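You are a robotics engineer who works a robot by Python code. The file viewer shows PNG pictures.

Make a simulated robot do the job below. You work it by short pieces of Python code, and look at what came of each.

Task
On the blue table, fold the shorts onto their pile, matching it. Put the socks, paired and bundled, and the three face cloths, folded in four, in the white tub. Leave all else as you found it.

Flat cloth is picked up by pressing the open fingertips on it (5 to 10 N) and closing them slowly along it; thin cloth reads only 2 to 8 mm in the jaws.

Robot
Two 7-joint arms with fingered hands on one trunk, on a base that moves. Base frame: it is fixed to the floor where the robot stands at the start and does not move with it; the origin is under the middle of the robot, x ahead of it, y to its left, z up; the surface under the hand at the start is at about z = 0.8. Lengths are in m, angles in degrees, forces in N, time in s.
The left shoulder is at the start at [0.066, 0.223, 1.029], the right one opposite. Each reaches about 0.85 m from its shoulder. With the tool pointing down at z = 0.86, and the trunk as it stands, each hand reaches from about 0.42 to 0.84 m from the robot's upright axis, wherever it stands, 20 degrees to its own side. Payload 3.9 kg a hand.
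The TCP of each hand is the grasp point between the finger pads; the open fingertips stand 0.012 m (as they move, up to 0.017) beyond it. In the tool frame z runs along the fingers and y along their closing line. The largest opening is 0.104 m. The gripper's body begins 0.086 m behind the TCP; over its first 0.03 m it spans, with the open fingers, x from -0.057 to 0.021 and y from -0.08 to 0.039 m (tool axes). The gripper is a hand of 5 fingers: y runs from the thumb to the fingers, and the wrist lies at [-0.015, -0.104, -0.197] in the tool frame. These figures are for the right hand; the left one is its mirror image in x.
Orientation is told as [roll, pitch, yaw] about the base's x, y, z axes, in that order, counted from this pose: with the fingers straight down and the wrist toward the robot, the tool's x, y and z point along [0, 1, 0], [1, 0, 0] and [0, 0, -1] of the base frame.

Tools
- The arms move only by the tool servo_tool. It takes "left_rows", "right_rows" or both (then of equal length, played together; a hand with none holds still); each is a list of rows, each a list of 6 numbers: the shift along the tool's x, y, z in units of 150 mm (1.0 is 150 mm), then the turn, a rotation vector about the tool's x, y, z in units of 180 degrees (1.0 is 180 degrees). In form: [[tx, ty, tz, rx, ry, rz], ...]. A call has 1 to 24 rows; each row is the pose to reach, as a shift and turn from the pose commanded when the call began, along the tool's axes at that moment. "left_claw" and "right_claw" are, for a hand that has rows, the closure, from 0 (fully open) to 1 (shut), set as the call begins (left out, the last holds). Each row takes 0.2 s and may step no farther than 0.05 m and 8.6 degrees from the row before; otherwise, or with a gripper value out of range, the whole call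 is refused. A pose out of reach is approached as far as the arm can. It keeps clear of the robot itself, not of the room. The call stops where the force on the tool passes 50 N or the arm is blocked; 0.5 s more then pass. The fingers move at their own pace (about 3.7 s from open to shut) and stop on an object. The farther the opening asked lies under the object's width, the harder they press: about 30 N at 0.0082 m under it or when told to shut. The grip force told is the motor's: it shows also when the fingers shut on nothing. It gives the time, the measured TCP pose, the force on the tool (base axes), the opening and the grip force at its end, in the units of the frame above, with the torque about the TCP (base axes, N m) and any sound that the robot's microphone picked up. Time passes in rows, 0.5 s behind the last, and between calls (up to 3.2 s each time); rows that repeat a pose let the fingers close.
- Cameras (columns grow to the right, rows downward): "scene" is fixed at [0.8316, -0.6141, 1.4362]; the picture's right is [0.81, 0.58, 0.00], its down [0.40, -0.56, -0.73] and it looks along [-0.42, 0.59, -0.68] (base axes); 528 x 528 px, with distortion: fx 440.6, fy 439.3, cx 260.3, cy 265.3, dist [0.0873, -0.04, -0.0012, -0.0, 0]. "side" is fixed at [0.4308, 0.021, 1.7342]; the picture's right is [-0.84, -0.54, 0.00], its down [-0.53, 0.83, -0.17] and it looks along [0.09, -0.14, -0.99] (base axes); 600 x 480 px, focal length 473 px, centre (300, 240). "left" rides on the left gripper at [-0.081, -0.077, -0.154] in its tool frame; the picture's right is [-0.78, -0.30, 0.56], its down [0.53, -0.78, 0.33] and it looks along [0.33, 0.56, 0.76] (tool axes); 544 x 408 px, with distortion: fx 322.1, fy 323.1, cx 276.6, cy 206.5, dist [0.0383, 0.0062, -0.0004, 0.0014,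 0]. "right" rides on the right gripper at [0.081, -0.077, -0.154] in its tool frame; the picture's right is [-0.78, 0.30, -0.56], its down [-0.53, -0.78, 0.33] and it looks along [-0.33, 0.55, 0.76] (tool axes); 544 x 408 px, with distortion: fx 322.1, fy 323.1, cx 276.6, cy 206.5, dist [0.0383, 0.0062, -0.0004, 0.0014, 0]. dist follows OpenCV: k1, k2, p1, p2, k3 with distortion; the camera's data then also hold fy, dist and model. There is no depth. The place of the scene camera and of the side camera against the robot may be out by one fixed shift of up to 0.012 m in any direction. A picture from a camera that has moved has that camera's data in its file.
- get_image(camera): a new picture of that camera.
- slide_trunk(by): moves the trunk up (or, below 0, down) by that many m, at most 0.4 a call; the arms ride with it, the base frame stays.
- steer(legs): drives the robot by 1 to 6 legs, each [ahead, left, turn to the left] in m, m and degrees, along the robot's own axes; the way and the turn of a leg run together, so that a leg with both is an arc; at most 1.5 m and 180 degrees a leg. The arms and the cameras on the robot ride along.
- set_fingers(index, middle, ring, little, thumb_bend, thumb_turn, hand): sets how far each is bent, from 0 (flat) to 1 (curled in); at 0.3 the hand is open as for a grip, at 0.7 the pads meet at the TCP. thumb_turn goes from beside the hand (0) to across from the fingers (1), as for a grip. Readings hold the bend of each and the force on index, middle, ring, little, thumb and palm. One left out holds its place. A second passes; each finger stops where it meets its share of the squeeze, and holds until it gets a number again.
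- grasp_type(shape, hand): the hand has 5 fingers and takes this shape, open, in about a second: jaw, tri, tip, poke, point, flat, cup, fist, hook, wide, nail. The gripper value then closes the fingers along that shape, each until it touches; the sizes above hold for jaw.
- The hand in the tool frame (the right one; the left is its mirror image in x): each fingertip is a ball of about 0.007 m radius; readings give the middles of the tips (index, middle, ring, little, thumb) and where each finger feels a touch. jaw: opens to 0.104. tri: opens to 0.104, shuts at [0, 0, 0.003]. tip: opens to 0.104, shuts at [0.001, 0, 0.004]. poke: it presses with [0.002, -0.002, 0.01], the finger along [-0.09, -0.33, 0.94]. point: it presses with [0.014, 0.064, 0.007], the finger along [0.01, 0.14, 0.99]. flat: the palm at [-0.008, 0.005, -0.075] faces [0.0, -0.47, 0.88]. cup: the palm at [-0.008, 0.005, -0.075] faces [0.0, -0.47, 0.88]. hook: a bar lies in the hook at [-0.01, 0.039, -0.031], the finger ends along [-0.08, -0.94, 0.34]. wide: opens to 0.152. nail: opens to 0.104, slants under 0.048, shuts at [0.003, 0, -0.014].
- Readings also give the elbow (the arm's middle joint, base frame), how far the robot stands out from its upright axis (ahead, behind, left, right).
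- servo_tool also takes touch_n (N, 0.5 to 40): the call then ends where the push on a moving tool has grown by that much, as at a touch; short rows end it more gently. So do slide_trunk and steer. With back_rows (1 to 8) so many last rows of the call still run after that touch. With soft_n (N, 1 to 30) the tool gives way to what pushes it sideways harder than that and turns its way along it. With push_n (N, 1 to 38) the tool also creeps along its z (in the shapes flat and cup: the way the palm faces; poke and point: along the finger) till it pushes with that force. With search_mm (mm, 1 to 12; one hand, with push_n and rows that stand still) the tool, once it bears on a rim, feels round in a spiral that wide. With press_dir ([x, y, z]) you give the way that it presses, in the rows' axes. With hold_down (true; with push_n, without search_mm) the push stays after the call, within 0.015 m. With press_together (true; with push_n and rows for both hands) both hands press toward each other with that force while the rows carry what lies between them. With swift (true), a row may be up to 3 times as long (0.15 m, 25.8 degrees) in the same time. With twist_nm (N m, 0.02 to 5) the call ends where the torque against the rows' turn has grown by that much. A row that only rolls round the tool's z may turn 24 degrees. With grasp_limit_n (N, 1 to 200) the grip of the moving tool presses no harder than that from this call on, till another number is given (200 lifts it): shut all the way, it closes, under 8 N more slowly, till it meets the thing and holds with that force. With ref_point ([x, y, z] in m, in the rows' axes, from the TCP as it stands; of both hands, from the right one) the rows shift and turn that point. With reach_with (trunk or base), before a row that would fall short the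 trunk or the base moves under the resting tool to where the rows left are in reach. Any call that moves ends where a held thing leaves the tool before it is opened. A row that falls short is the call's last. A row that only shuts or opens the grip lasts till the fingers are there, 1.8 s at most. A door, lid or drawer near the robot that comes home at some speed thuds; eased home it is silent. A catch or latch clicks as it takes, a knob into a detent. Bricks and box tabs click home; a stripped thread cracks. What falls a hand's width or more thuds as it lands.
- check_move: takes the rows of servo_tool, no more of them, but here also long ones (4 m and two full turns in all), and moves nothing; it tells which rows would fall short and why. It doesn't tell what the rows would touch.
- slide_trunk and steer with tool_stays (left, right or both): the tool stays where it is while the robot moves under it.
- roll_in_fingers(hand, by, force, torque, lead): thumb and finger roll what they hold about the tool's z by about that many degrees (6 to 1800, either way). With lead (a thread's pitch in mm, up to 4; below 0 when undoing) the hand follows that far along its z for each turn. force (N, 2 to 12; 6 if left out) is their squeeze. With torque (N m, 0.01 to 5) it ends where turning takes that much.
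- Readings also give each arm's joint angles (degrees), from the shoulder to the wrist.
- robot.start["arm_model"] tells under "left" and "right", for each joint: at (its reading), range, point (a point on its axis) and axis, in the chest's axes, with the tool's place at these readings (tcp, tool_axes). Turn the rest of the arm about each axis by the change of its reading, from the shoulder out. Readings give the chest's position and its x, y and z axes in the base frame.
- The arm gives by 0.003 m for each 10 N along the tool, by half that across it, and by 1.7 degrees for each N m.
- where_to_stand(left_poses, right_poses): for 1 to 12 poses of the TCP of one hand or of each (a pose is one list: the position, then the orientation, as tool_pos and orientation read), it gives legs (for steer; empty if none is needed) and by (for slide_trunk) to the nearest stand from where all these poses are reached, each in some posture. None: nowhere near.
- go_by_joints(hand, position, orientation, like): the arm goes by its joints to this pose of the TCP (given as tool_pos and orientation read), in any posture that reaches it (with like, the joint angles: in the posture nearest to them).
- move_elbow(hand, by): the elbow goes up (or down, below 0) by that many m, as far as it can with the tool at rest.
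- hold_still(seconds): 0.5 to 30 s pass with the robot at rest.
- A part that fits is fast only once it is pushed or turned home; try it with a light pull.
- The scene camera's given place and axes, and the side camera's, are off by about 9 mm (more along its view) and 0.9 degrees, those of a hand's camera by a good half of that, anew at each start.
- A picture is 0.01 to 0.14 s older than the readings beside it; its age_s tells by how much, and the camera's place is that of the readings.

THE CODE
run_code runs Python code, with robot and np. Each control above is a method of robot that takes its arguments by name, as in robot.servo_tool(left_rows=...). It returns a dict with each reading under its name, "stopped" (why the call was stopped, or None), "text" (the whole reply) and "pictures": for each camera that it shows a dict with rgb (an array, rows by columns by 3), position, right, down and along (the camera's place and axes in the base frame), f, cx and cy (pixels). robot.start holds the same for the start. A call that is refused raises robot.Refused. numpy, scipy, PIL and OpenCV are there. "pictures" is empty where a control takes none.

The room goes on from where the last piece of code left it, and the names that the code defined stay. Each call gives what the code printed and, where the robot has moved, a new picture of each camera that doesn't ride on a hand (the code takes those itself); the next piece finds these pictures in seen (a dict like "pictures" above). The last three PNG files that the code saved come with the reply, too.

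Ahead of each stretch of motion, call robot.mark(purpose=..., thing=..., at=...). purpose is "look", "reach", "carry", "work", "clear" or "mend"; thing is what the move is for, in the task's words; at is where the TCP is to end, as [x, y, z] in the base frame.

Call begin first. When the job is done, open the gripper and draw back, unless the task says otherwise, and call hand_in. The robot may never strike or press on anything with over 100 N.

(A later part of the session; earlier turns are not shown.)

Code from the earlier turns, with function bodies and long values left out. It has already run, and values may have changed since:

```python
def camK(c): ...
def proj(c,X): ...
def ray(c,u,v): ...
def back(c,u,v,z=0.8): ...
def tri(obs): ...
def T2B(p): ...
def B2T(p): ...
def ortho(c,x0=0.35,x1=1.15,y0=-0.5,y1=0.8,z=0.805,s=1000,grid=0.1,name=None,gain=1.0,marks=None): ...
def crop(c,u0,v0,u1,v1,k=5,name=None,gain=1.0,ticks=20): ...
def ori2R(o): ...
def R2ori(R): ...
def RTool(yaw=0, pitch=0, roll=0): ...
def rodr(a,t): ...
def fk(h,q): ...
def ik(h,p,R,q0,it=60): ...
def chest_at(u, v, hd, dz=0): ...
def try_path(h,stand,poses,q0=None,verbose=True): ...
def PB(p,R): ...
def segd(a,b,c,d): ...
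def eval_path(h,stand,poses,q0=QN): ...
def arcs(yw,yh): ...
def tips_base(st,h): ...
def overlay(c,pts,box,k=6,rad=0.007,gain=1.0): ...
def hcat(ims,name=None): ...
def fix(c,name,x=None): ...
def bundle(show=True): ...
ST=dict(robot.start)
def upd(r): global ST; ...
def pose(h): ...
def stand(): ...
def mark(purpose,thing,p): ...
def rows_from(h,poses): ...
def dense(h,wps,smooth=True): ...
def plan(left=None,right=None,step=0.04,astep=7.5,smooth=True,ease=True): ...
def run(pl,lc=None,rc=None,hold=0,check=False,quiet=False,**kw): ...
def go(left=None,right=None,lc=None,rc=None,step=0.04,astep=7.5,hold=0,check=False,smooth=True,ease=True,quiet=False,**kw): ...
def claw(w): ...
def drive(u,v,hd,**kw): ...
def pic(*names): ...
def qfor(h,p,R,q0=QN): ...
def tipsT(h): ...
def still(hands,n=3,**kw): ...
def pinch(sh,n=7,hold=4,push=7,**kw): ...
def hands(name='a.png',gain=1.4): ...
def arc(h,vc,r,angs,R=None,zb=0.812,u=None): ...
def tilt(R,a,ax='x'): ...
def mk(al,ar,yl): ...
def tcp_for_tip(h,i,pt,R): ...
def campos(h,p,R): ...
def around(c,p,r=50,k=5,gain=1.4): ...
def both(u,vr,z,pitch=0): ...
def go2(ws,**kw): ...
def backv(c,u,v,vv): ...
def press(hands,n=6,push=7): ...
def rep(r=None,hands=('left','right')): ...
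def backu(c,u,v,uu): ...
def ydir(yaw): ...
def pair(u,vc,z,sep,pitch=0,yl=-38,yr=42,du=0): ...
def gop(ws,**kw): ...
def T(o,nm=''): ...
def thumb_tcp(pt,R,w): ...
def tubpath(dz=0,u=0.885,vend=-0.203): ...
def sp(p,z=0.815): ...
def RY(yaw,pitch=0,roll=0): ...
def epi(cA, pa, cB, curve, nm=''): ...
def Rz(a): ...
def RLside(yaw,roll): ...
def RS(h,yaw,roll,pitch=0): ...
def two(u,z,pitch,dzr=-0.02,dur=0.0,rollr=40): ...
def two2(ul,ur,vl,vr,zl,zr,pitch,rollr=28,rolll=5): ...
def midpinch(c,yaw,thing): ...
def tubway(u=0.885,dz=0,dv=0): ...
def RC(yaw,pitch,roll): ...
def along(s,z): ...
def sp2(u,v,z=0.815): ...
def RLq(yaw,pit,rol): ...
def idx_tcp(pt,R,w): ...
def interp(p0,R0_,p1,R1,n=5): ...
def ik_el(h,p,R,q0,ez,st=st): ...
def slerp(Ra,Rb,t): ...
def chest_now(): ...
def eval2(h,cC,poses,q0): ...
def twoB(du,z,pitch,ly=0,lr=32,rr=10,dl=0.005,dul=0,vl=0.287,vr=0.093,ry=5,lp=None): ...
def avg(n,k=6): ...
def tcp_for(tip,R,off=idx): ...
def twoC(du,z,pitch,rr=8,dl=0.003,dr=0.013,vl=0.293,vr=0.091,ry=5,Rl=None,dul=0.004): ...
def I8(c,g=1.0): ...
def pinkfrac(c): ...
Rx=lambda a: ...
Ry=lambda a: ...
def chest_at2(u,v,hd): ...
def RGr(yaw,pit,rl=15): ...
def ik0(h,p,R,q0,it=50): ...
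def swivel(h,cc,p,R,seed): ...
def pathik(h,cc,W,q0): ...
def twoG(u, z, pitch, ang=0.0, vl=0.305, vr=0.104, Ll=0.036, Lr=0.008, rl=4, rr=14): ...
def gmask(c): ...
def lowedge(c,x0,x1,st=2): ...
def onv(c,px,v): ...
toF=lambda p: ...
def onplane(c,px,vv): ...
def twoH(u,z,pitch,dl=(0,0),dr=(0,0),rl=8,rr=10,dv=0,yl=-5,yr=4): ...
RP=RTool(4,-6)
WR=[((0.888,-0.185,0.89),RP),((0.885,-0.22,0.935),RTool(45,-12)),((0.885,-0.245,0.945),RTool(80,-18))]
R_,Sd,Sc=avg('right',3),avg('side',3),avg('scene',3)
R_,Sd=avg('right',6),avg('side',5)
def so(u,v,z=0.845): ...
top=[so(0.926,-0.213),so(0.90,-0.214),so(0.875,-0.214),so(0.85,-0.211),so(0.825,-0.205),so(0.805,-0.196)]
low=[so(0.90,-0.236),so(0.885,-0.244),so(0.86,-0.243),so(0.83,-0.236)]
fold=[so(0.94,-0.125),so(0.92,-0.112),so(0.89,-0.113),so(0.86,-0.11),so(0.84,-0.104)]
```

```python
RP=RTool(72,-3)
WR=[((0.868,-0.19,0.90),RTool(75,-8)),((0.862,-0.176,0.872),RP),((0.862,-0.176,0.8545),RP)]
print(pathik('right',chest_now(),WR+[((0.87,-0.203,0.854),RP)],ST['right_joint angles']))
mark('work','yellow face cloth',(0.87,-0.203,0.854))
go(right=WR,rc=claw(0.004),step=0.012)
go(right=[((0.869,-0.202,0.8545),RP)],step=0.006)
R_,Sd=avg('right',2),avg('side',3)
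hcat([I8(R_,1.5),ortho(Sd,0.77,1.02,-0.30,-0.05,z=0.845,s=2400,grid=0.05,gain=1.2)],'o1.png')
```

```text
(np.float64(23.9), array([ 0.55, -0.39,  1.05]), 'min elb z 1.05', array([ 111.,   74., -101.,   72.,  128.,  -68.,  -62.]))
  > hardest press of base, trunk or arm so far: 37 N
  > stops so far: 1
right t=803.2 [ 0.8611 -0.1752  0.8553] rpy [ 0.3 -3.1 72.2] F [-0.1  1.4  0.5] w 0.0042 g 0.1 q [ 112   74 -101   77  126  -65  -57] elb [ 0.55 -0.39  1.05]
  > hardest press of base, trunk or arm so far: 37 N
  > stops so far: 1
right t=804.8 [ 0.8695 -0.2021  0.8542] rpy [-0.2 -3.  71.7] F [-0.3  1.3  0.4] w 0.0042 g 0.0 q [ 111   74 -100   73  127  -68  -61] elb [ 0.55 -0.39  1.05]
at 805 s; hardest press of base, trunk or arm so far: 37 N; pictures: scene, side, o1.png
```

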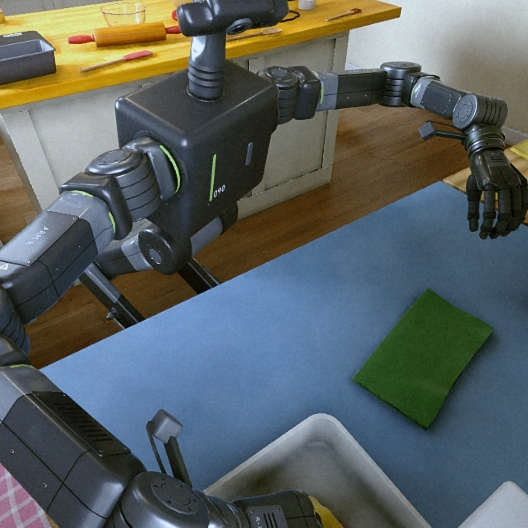

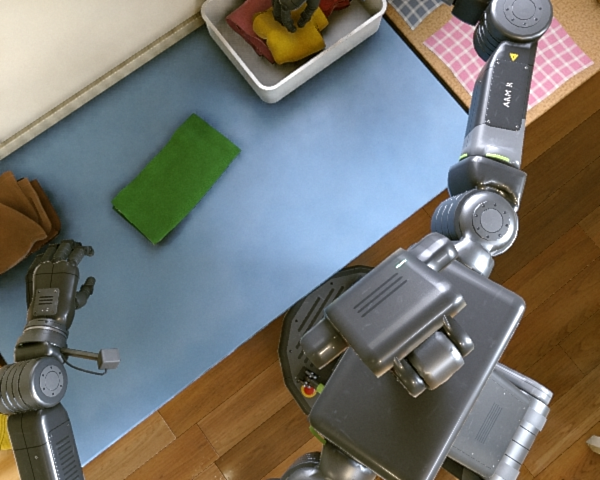

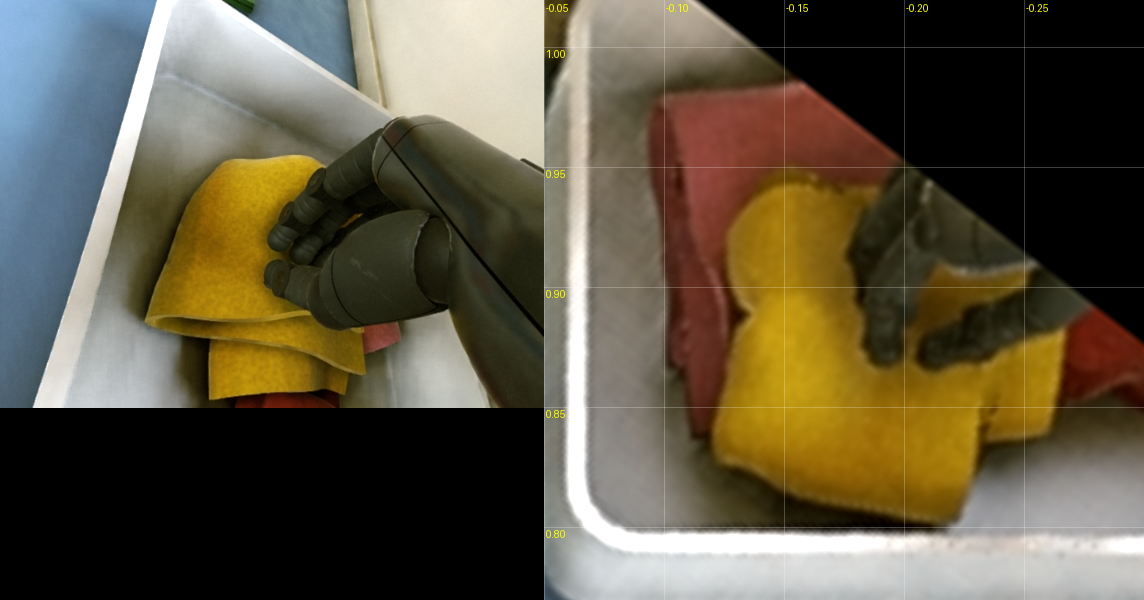

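```python
RM=RTool(102)
Cg=np.array([0.778,0.175,0.0])
WR=[((0.868,-0.198,0.895),RTool(74,-3)),((0.85,-0.10,0.945),RTool(82,-3)),((0.80,0.10,0.915),RTool(98,0)),((0.779,0.17,0.858),RM),((0.778,0.175,0.826),RM)]
print(pathik('right',chest_now(),WR,ST['right_joint angles']))
mark('reach','green face cloth',(0.778,0.175,0.818))
go(right=WR,rc=claw(0.058),step=0.035)
R_,Sd,Sc=avg('right',2),avg('side',3),avg('scene',2)
hcat([I8(R_,1.5),ortho(Sd,0.77,1.02,-0.36,-0.05,z=0.845,s=2000,grid=0.05,gain=1.2),ortho(Sd,0.65,0.92,0.0,0.36,z=0.81,s=1800,grid=0.05,gain=1.4)],'o1.png')
```

```text
(np.float64(37.4), array([ 0.67, -0.19,  1.05]), 'min elb z 1.05', array([ 106.,   33., -100.,   79.,  122.,  -56.,  -46.]))
  > hardest press of base, trunk or arm so far: 37 N
  > stops so far: 1
right t=808.9 [0.7778 0.1744 0.8249] rpy [-1.00e-01  0.00e+00  1.02e+02] F [ 0.2  0.7 -0.5] w 0.0574 g 0.0 q [ 106   33 -100   80  121  -55  -46] elb [ 0.67 -0.19  1.05]
at 809 s; hardest press of base, trunk or arm so far: 37 N; pictures: scene, side, o1.png
```

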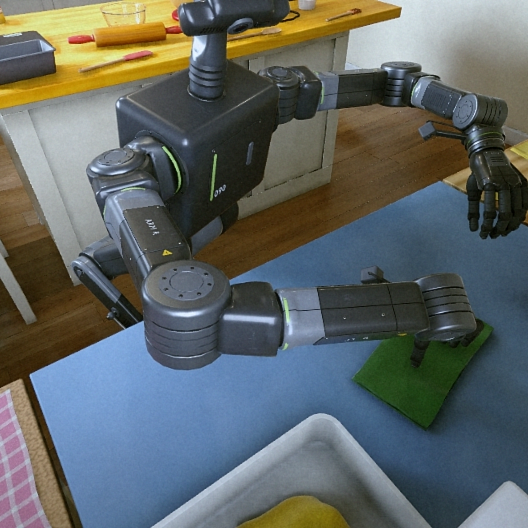

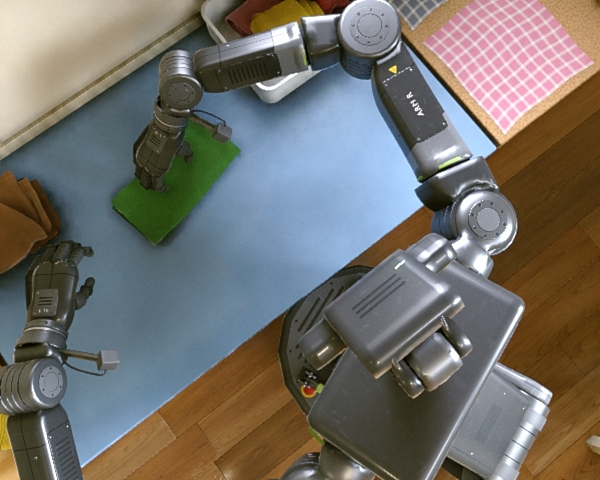

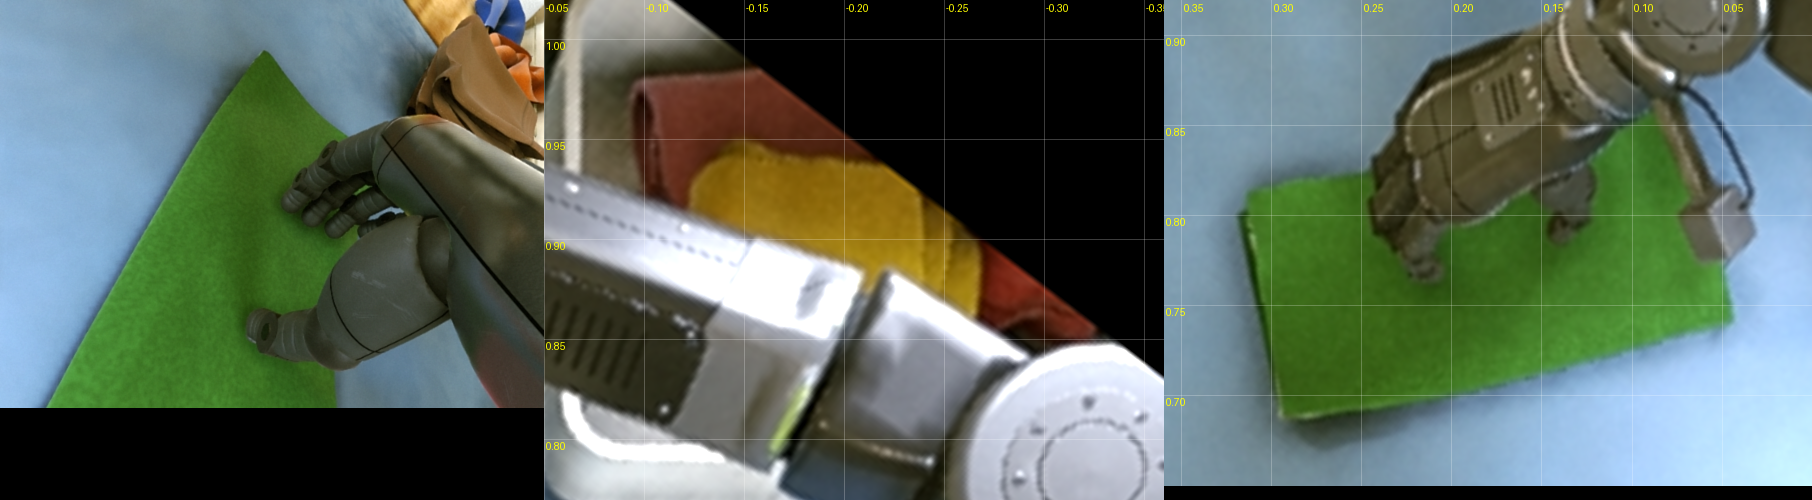

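```python
Sd,Sc,L,R_=pic('side','scene','left','right')
print(pose('right'));print(pose('left'));print(tipsT('right'))
import inspect
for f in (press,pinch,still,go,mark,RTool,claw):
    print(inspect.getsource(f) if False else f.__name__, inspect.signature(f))
ortho(Sd,0.6,1.04,-0.40,0.45,z=0.81,name='o1.png')
hcat([L['rgb'],R_['rgb'],Sc['rgb']],'h.png')
```

```text
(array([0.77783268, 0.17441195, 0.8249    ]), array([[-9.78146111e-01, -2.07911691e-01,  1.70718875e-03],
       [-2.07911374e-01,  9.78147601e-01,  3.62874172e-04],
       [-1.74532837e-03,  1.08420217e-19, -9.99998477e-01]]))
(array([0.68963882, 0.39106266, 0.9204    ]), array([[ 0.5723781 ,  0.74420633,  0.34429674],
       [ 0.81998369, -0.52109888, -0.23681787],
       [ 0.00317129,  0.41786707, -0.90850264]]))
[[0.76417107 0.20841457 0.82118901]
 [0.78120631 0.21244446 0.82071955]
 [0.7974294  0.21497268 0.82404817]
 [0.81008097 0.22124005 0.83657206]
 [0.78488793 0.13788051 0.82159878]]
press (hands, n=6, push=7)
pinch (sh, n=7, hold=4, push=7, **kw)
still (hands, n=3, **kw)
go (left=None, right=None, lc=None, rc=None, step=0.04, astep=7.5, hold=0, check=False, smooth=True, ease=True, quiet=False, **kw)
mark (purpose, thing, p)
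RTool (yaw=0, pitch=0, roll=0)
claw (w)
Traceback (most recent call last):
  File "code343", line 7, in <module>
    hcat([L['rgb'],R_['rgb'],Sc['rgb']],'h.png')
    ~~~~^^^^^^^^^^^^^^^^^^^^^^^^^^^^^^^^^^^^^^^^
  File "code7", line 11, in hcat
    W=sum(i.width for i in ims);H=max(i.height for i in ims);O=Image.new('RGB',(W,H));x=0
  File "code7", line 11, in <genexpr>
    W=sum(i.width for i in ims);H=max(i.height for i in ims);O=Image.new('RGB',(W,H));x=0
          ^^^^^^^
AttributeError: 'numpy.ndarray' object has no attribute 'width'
at 809 s; hardest press of base, trunk or arm so far: 37 N; pictures: o1.png
```

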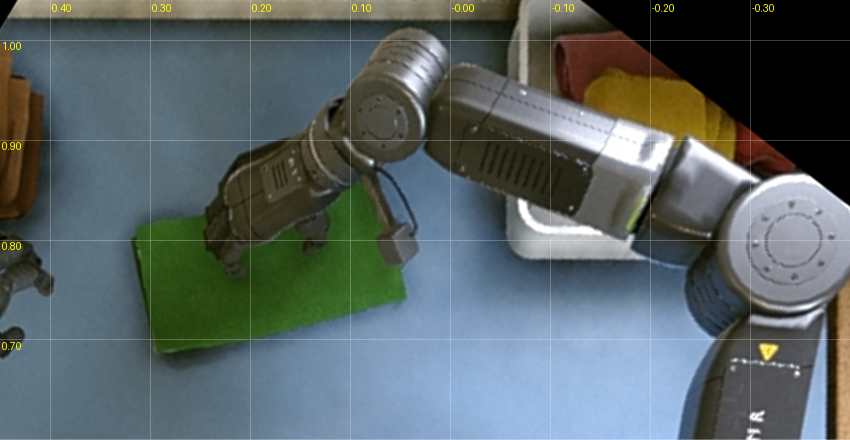

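```python
hcat([crop(L,0,0,544,408,1),crop(R_,0,0,544,408,1),crop(Sc,0,0,528,528,1)],'h.png')
```

```text
at 809 s; hardest press of base, trunk or arm so far: 37 N; pictures: h.png
```

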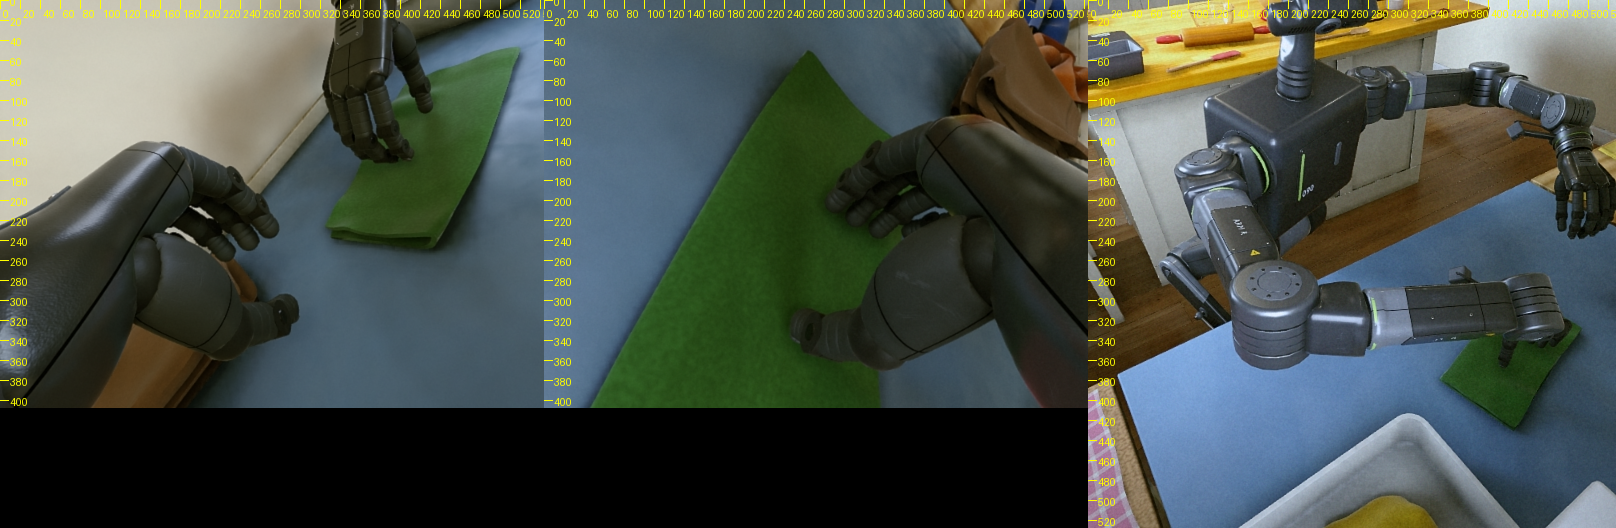

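```python
mark('reach','green face cloth',(0.778,0.174,0.8165))
r=press(['right'],5,9)
print(pose('right')[0])
r=pinch({'right':(0,0,0)},n=1,hold=1,push=9)
print(r['text'][:600] if isinstance(r,dict) else r)
Sd,Sc,L,R_=pic('side','scene','left','right')
hcat([crop(L,272,0,544,272,2),crop(R_,0,0,544,408,1)],'h.png')
```

```text
> hardest press of base, trunk or arm so far: 37 N
  > stops so far: 1
right t=810.1 [0.7778 0.1746 0.8163] rpy [ -0.3  -0.3 102. ] F [0.6 0.2 8.6] w 0.0574 g 0.1 q [ 105   34 -100   80  121  -54  -47] elb [ 0.67 -0.19  1.05]
[0.77776526 0.17460024 0.8163    ]
  > hardest press of base, trunk or arm so far: 37 N
  > stops so far: 1
right t=813.9 [0.7781 0.176  0.8178] rpy [ -0.4  -0.3 102.1] F [1.3 2.5 9.7] w 0.0 g 29.6 q [ 105   33 -100   79  121  -55  -47] elb [ 0.67 -0.19  1.05]
time: 813.9
left_tool_pos: [0.7808, 0.136, 0.9206]
left_orientation: [0.2, -24.7, -54.7]
left_contact_force: [0.3, -0.1, 0.8]
left_mean force: [0.32, -0.13, 0.73]
left_moment: [0.08, 0.06, -0.02]
left_gripper_width: 0.0361
left_finger_force: 0.0
left_shape: jaw
left_bend: [0.57, 0.56, 0.57, 0.56, 0.56, 1.0]
left_finger forces: [0.1, 0.1, 0.0, 0.1, 0.1, 0.0]
left_fingertips: [[-0.0061, 0.0257, 0.0045], [0.011, 0.025, 0.004], [0.0278, 0.0242, 0.0002], [0.0428, 0.0274, -0.0117], [-0.0003, -0.0259, 0.0029]]
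left_joint angles: [91.2, 60.1, -72.6, 104.6, 102.7, -39.5, -17.4]
left_elbow: [0.458, 0.47
at 814 s; hardest press of base, trunk or arm so far: 37 N; pictures: scene, side, h.png
```

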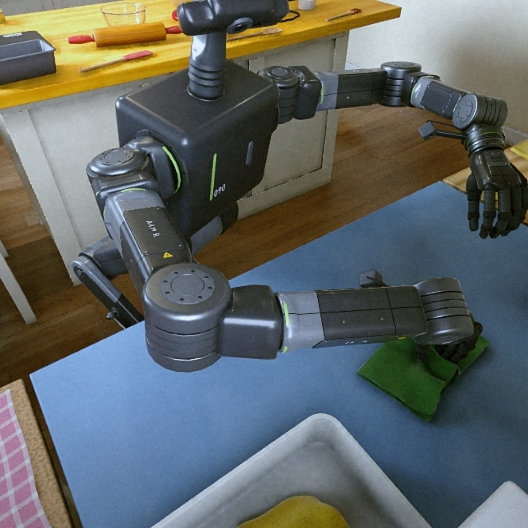

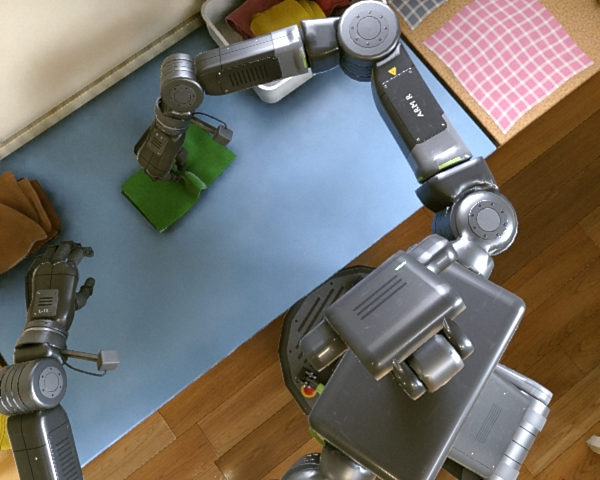

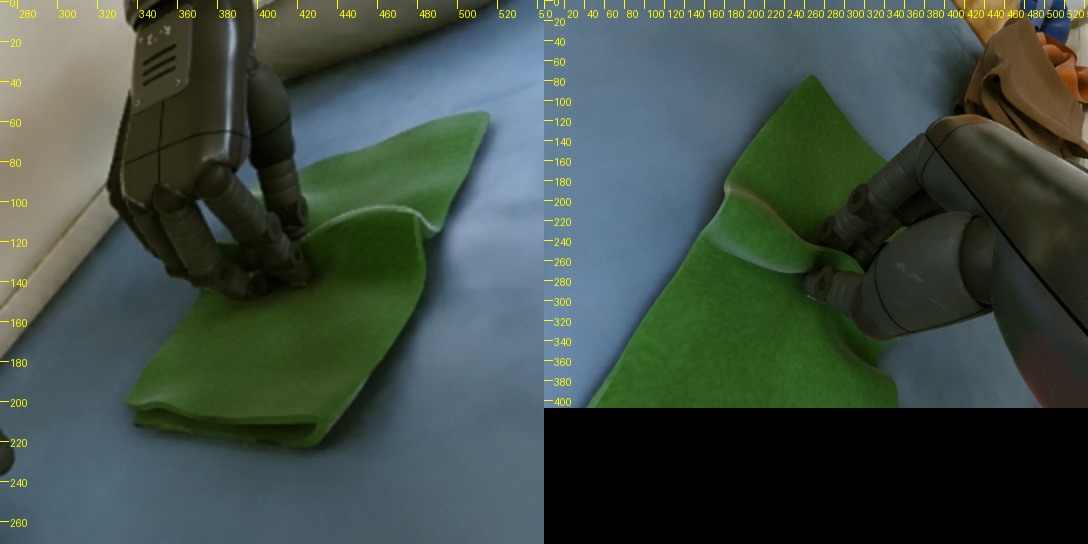

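```python
Sd=avg('side',3)
ortho(Sd,0.62,0.94,-0.02,0.36,z=0.81,s=2200,gain=1.4,name='o1.png')
print(tipsT('right'))
ch=chest_now()
for nm,w in dict(
 a=[((0.778,0.176,0.90),RTool(102)),((0.775,0.15,0.97),RTool(90,15)),((0.775,0.12,0.96),RTool(90,30)),((0.775,0.14,0.90),RTool(90,30)),((0.775,0.20,0.90),RTool(90,30)),((0.775,0.25,0.845),RTool(90,24))],
 b=[((0.778,0.176,0.90),RTool(102)),((0.76,0.14,0.97),RTool(60,10)),((0.74,0.10,0.97),RTool(20,20)),((0.73,0.08,0.96),RTool(0,30)),((0.75,0.08,0.90),RTool(0,30)),((0.81,0.08,0.90),RTool(0,30)),((0.855,0.08,0.845),RTool(0,24))],
 c=[((0.778,0.176,0.90),RTool(102)),((0.76,0.14,0.97),RTool(75,10)),((0.73,0.08,0.96),RTool(45,30)),((0.745,0.095,0.90),RTool(45,30)),((0.79,0.14,0.90),RTool(45,30)),((0.82,0.17,0.845),RTool(45,24))]).items():
    print(nm,pathik('right',ch,[(np.array(p),R0) for p,R0 in w],ST['right_joint angles']))
```

```text
[[0.77177234 0.17803513 0.81407693]
 [0.7893295  0.18252016 0.81310699]
 [0.80521719 0.18313698 0.81830227]
 [0.82003719 0.18615237 0.82940744]
 [0.78161878 0.16071167 0.81451931]]
a (np.float64(28.5), array([ 0.65, -0.03,  1.1 ]), 'min elb z 1.06', array([ 113.,    6., -108.,   55.,  116.,  -71.,  -25.]))
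b (np.float64(18.0), array([ 0.65, -0.16,  1.15]), 'min elb z 1.06', array([ 126.,   26., -129.,   72.,  109.,  -65.,   58.]))
c (np.float64(28.0), array([ 0.66, -0.1 ,  1.12]), 'min elb z 1.06', array([ 119.,   17., -118.,   66.,  112.,  -65.,   17.]))
at 814 s; hardest press of base, trunk or arm so far: 37 N; pictures: o1.png
```

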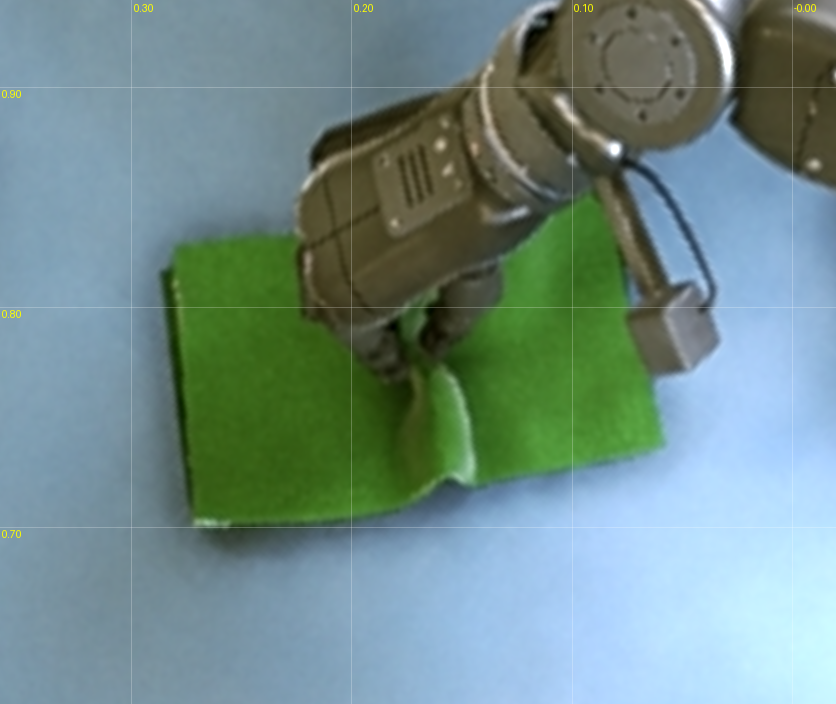

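```python
mark('work','green face cloth',(0.73,0.11,0.955))
r=go(right=[((0.778,0.176,0.86),RTool(102)),((0.778,0.174,0.93),RTool(100,2)),((0.765,0.15,0.975),RTool(70,10)),((0.745,0.125,0.975),RTool(30,20)),((0.73,0.11,0.96),RTool(0,30))],step=0.025,astep=6)
```

```text
> hardest press of base, trunk or arm so far: 37 N
  > stops so far: 1
right t=818.9 [0.7301 0.1094 0.9538] rpy [-0.5 30.4 -0.2] F [ 0.   1.1 -0.9] w 0.0 g 30.2 q [ 142   27 -123   90  119  -78   70] elb [ 0.61 -0.18  1.22]
at 819 s; hardest press of base, trunk or arm so far: 37 N; pictures: scene, side
```

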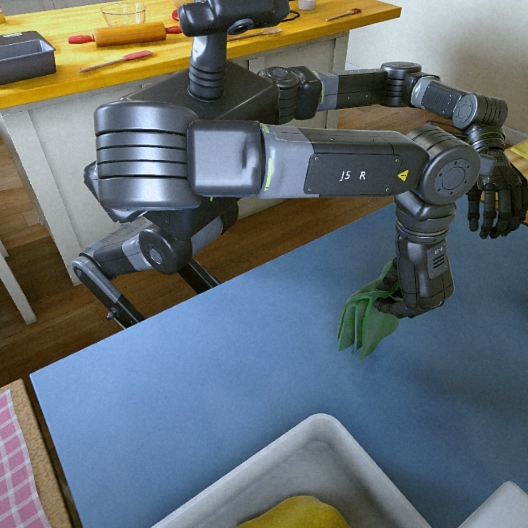

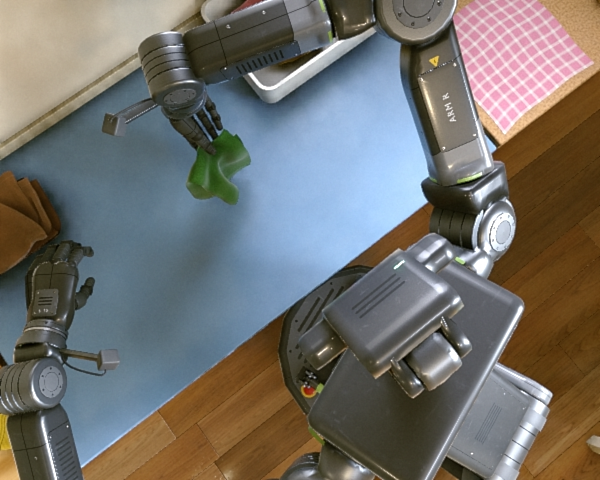

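```python
Sd,Sc,L,R_=pic('side','scene','left','right')
hcat([crop(L,272,0,544,272,2),crop(R_,0,0,544,408,1),around(Sc,(0.73,0.11,0.89),70,4,1.3)],'h.png')
```

```text
at 820 s; hardest press of base, trunk or arm so far: 37 N; pictures: h.png
```

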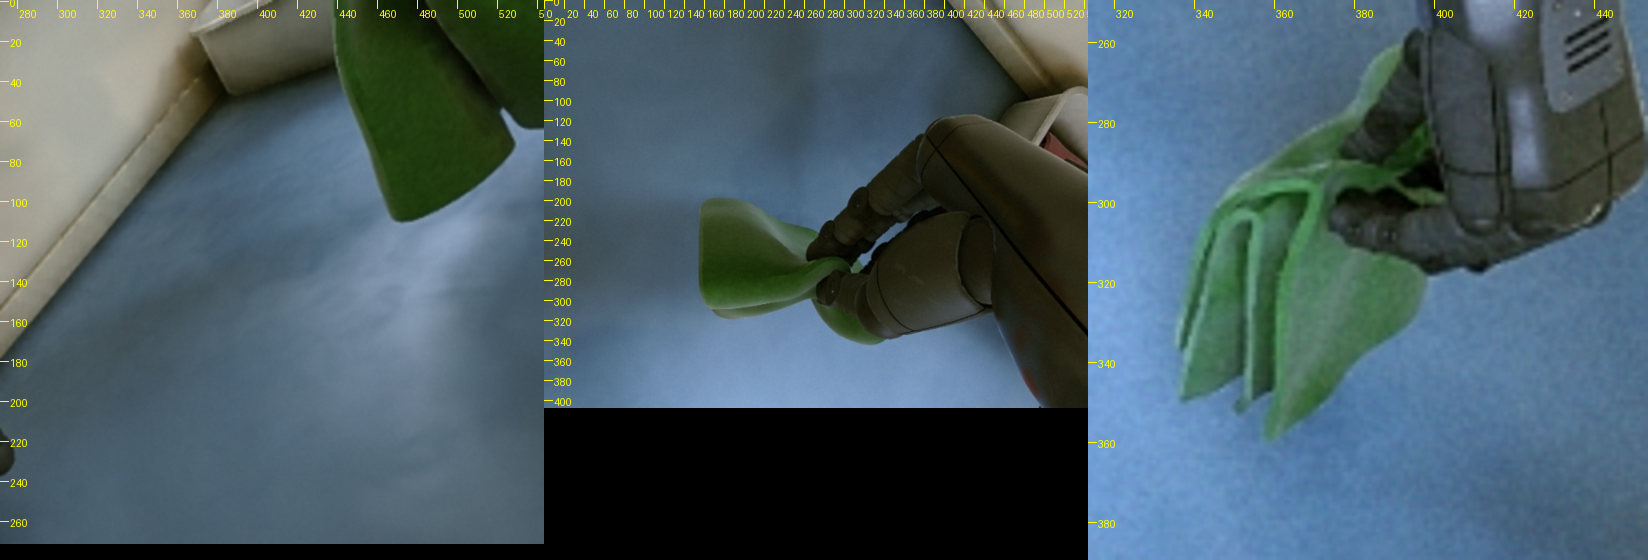

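```python
Sd=avg('side',3);Sc=avg('scene',3)
hcat([around(Sd,(0.72,0.11,0.90),55,6,1.4),crop(L,360,0,544,180,4,gain=1.6)],'h.png')
print(ST['right_joint angles'],pose('right')[0])
for z in (0.83,0.84,0.85,0.86,0.87):
    print(z,B2T(back(Sc,359,359,z)).round(3),B2T(back(Sc,337,350,z)).round(3),B2T(back(L,472,110,z)).round(3),B2T(back(L,528,73,z)).round(3))
```

```text
[141.5, 27.0, -123.1, 89.6, 119.4, -78.4, 69.8] [0.7300513  0.10939995 0.9538    ]
0.83 [0.733 0.063 0.83 ] [0.7   0.046 0.83 ] [0.719 0.164 0.83 ] [0.693 0.123 0.83 ]
0.84 [0.737 0.057 0.84 ] [0.704 0.04  0.84 ] [0.709 0.176 0.84 ] [0.685 0.138 0.84 ]
0.85 [0.742 0.051 0.85 ] [0.709 0.034 0.85 ] [0.7   0.188 0.85 ] [0.677 0.152 0.85 ]
0.86 [0.746 0.044 0.86 ] [0.714 0.028 0.86 ] [0.69 0.2  0.86] [0.668 0.166 0.86 ]
0.87 [0.75  0.038 0.87 ] [0.719 0.023 0.87 ] [0.68  0.212 0.87 ] [0.66 0.18 0.87]
at 820 s; hardest press of base, trunk or arm so far: 37 N; pictures: h.png
```

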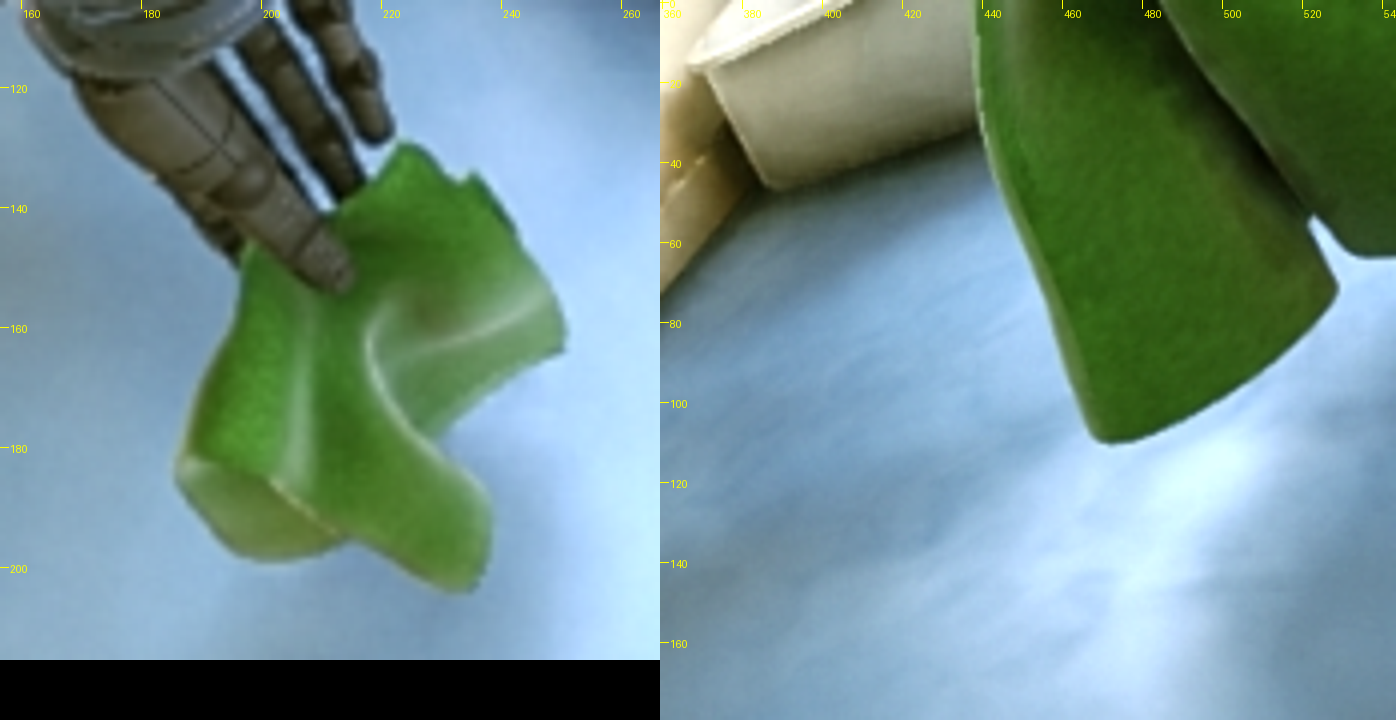

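```python
mark('work','green face cloth',(0.81,0.11,0.902))
r=go(right=[((0.742,0.11,0.928),RTool(0,30)),((0.765,0.11,0.910),RTool(0,30)),((0.81,0.11,0.902),RTool(0,30))],step=0.012)
```

```text
> hardest press of base, trunk or arm so far: 37 N
  > stops so far: 1
right t=821.9 [0.81   0.1097 0.902 ] rpy [-0.2 30.1 -0.3] F [-0.3  1.2 -0.9] w 0.0 g 29.9 q [ 129   24 -122   73  114  -77   60] elb [ 0.64 -0.15  1.17]
at 822 s; hardest press of base, trunk or arm so far: 37 N; pictures: scene, side
```

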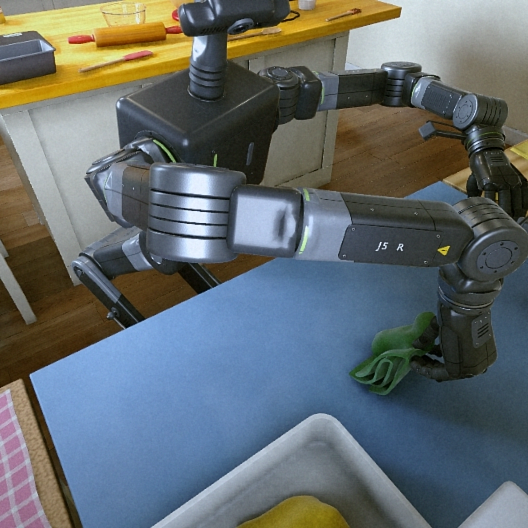

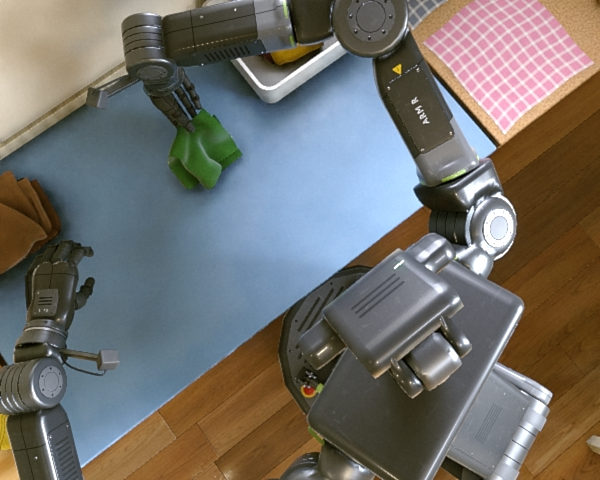

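```python
Sd=avg('side',3);Sc=avg('scene',3);L=avg('left',2);R_=avg('right',2)
hcat([around(Sd,(0.76,0.11,0.85),60,5,1.4),crop(L,344,0,544,200,3,gain=1.6),around(Sc,(0.76,0.11,0.85),60,5,1.4)],'h.png')
```

```text
at 822 s; hardest press of base, trunk or arm so far: 37 N; pictures: h.png
```

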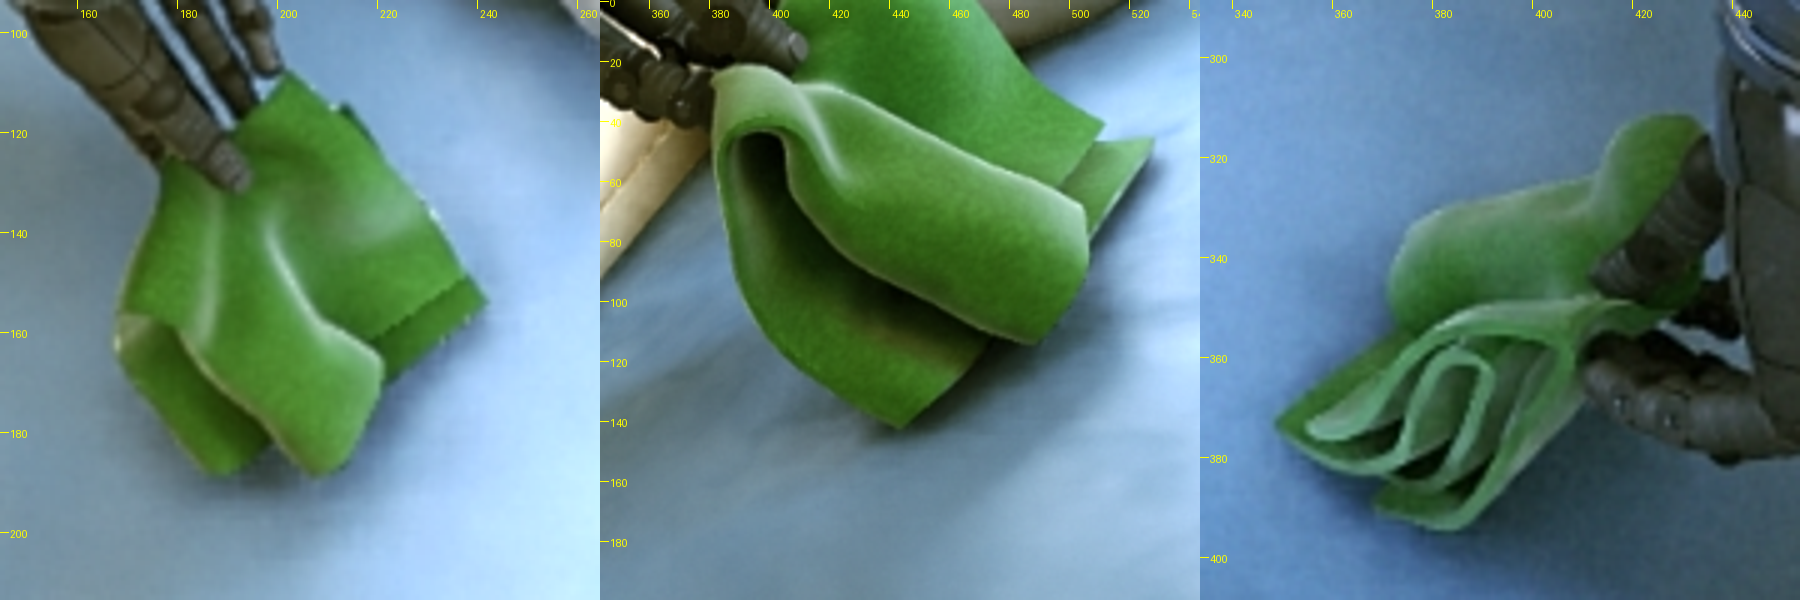

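```python
print(B2T(back(L,443,142,0.806)).round(3),B2T(back(Sd,188,188,0.806)).round(3),B2T(back(Sd,242,153,0.812)).round(3),B2T(back(Sc,368,390,0.806)).round(3))
mark('work','green face cloth',(0.86,0.11,0.845))
r=go(right=[((0.83,0.11,0.885),RTool(0,30)),((0.849,0.11,0.865),RTool(0,27)),((0.860,0.11,0.845),RTool(0,24))],step=0.010)
Sd=avg('side',3);Sc=avg('scene',3);L=avg('left',2);R_=avg('right',2)
hcat([around(Sd,(0.79,0.11,0.83),60,5,1.4),crop(L,310,0,544,200,3,gain=1.6),around(Sc,(0.79,0.11,0.83),60,5,1.4)],'h.png')
```

```text
[0.748 0.18  0.806] [0.743 0.175 0.806] [0.734 0.046 0.812] [0.773 0.047 0.806]
  > hardest press of base, trunk or arm so far: 37 N
  > stops so far: 1
right t=824.3 [0.8602 0.1105 0.8455] rpy [ 0.1 23.9  0.1] F [-0.1  0.9 -0.7] w 0.0 g 30.1 q [ 123   22 -125   68  108  -68   58] elb [ 0.66 -0.14  1.14]
at 824 s; hardest press of base, trunk or arm so far: 37 N; pictures: scene, side, h.png
```

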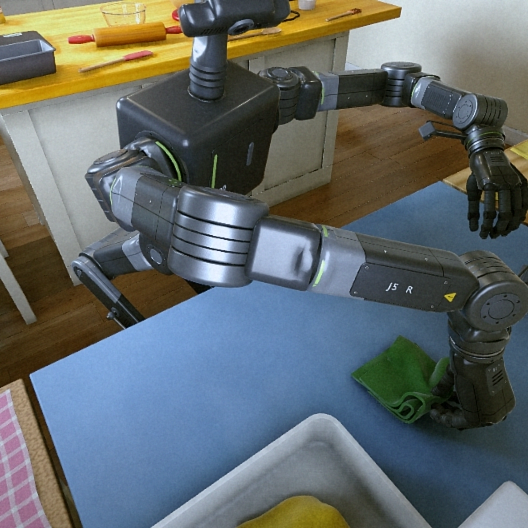

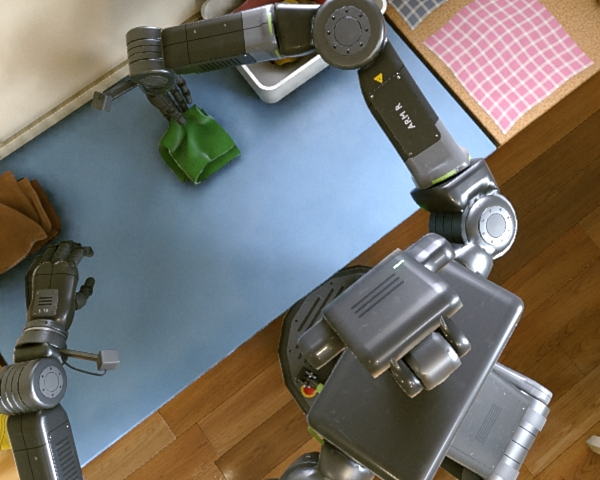

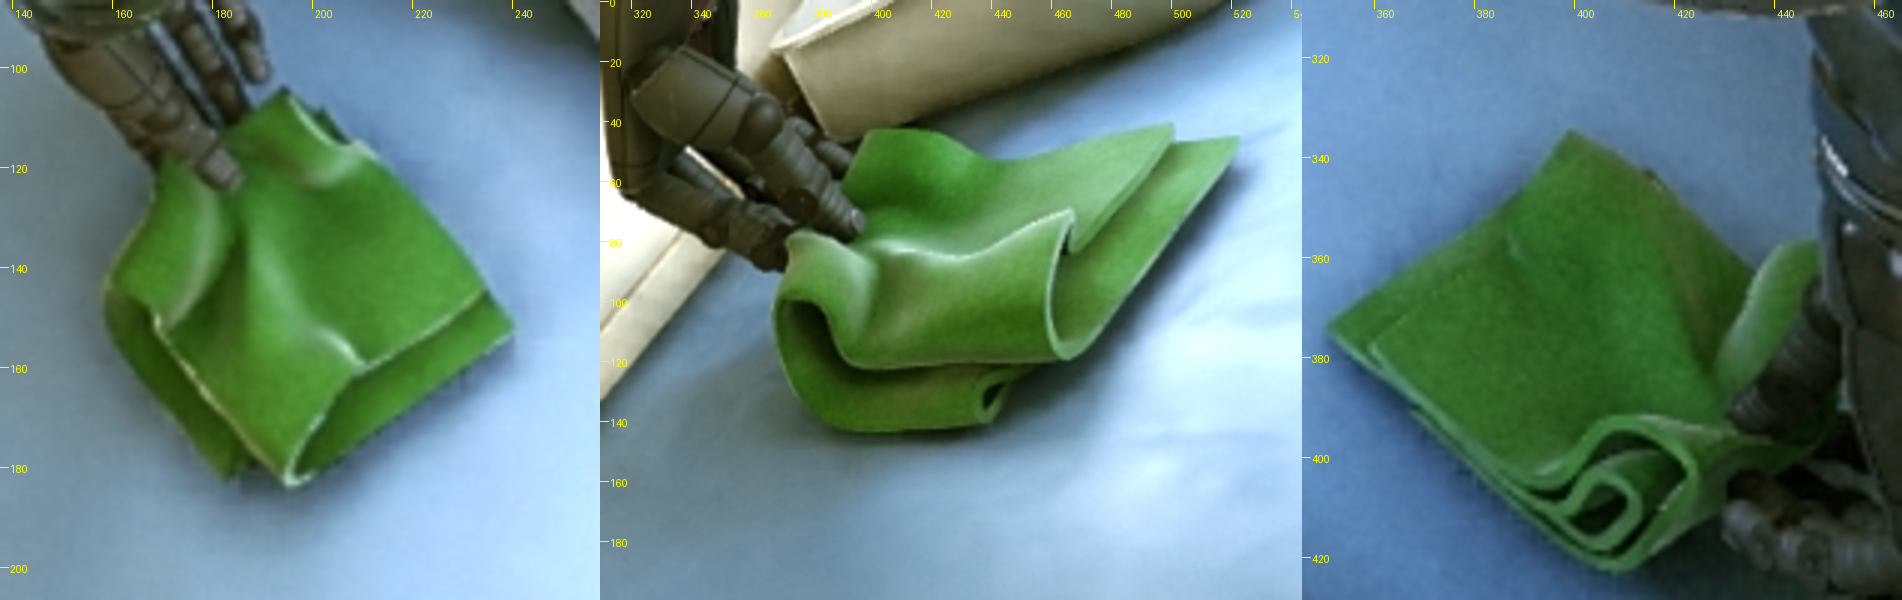

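```python
mark('work','green face cloth',(0.872,0.11,0.831))
r=go(right=[((0.872,0.11,0.831),RTool(0,20))],step=0.008)
Sd=avg('side',3);Sc=avg('scene',3);L=avg('left',2);R_=avg('right',2)
hcat([around(Sd,(0.79,0.11,0.83),60,5,1.4),crop(L,310,0,544,200,3,gain=1.6),around(Sc,(0.79,0.11,0.83),60,5,1.4)],'h.png')
```

```text
> hardest press of base, trunk or arm so far: 37 N
  > stops so far: 1
right t=825.7 [0.8722 0.1101 0.8309] rpy [-0.2 20.1 -0. ] F [-0.5  0.9 -0.2] w 0.0 g 29.6 q [ 121   23 -123   69  101  -66   61] elb [ 0.66 -0.14  1.12]
at 826 s; hardest press of base, trunk or arm so far: 37 N; pictures: scene, side, h.png
```

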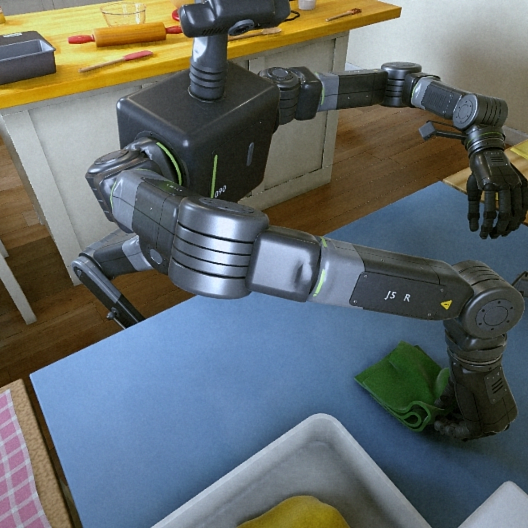

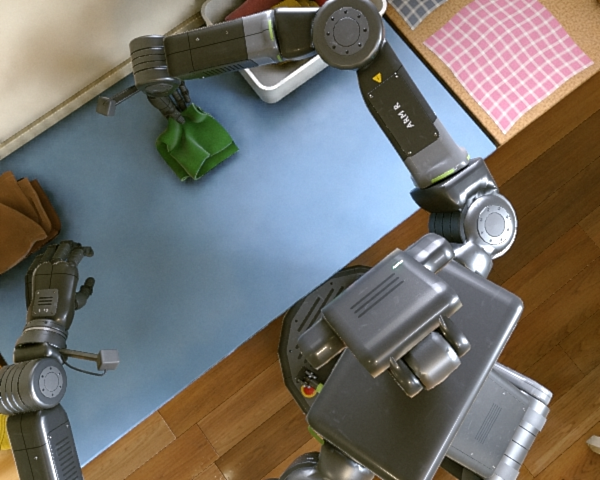

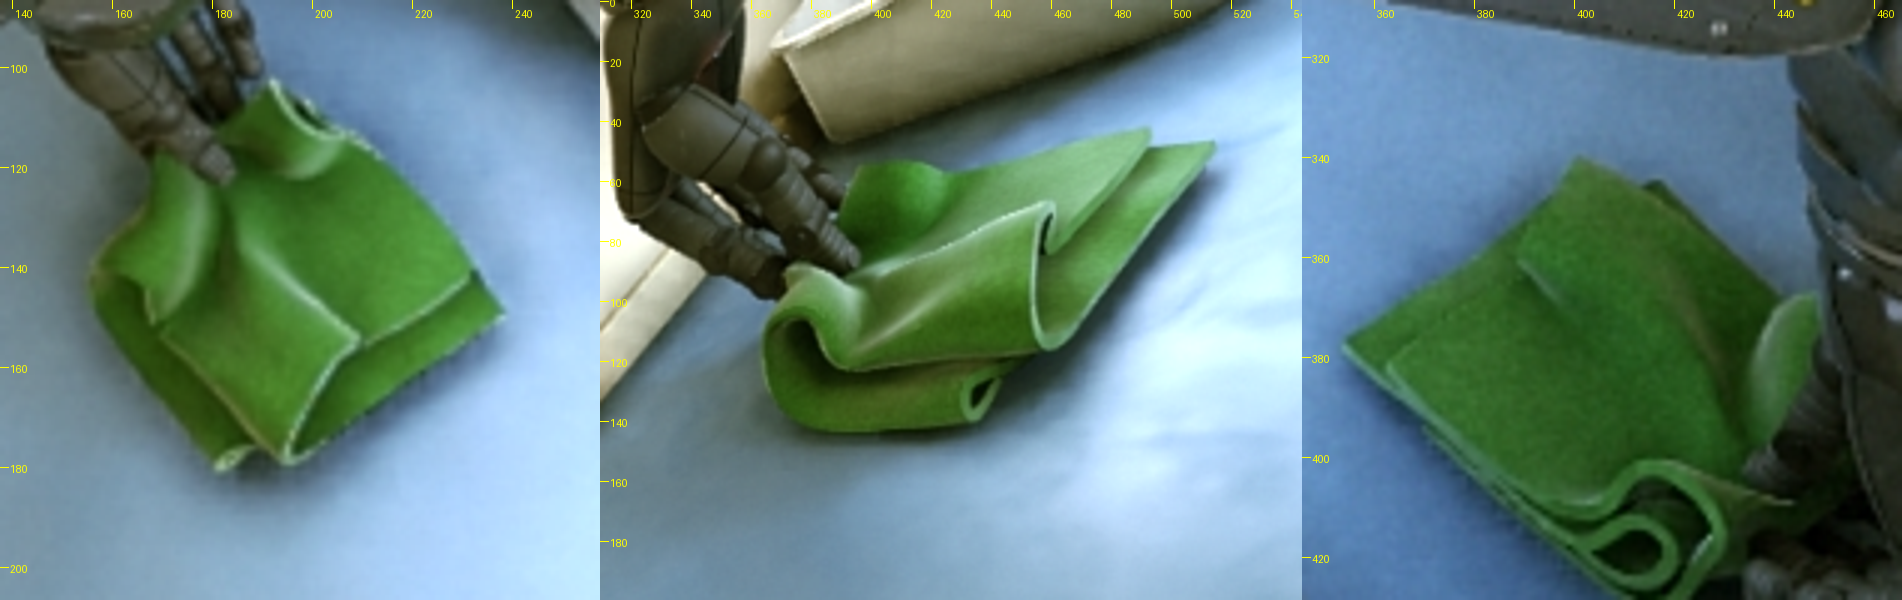

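```python
mark('clear','green face cloth',(0.86,0.11,0.90))
r=go(right=[((0.873,0.11,0.835),RTool(0,18))],rc=claw(0.05),hold=5,quiet=True)
r=go(right=[((0.876,0.11,0.865),RTool(0,12)),((0.86,0.11,0.90),RTool(0,0))],step=0.015)
```

```text
> hardest press of base, trunk or arm so far: 37 N
  > stops so far: 1
right t=828.6 [0.8597 0.1099 0.9003] rpy [ 0.  -0.1  0.1] F [-0.1  0.8 -0.6] w 0.0505 g 0.1 q [ 132   28 -124   91   79  -65   85] elb [ 0.64 -0.18  1.18]
at 829 s; hardest press of base, trunk or arm so far: 37 N; pictures: scene, side
```

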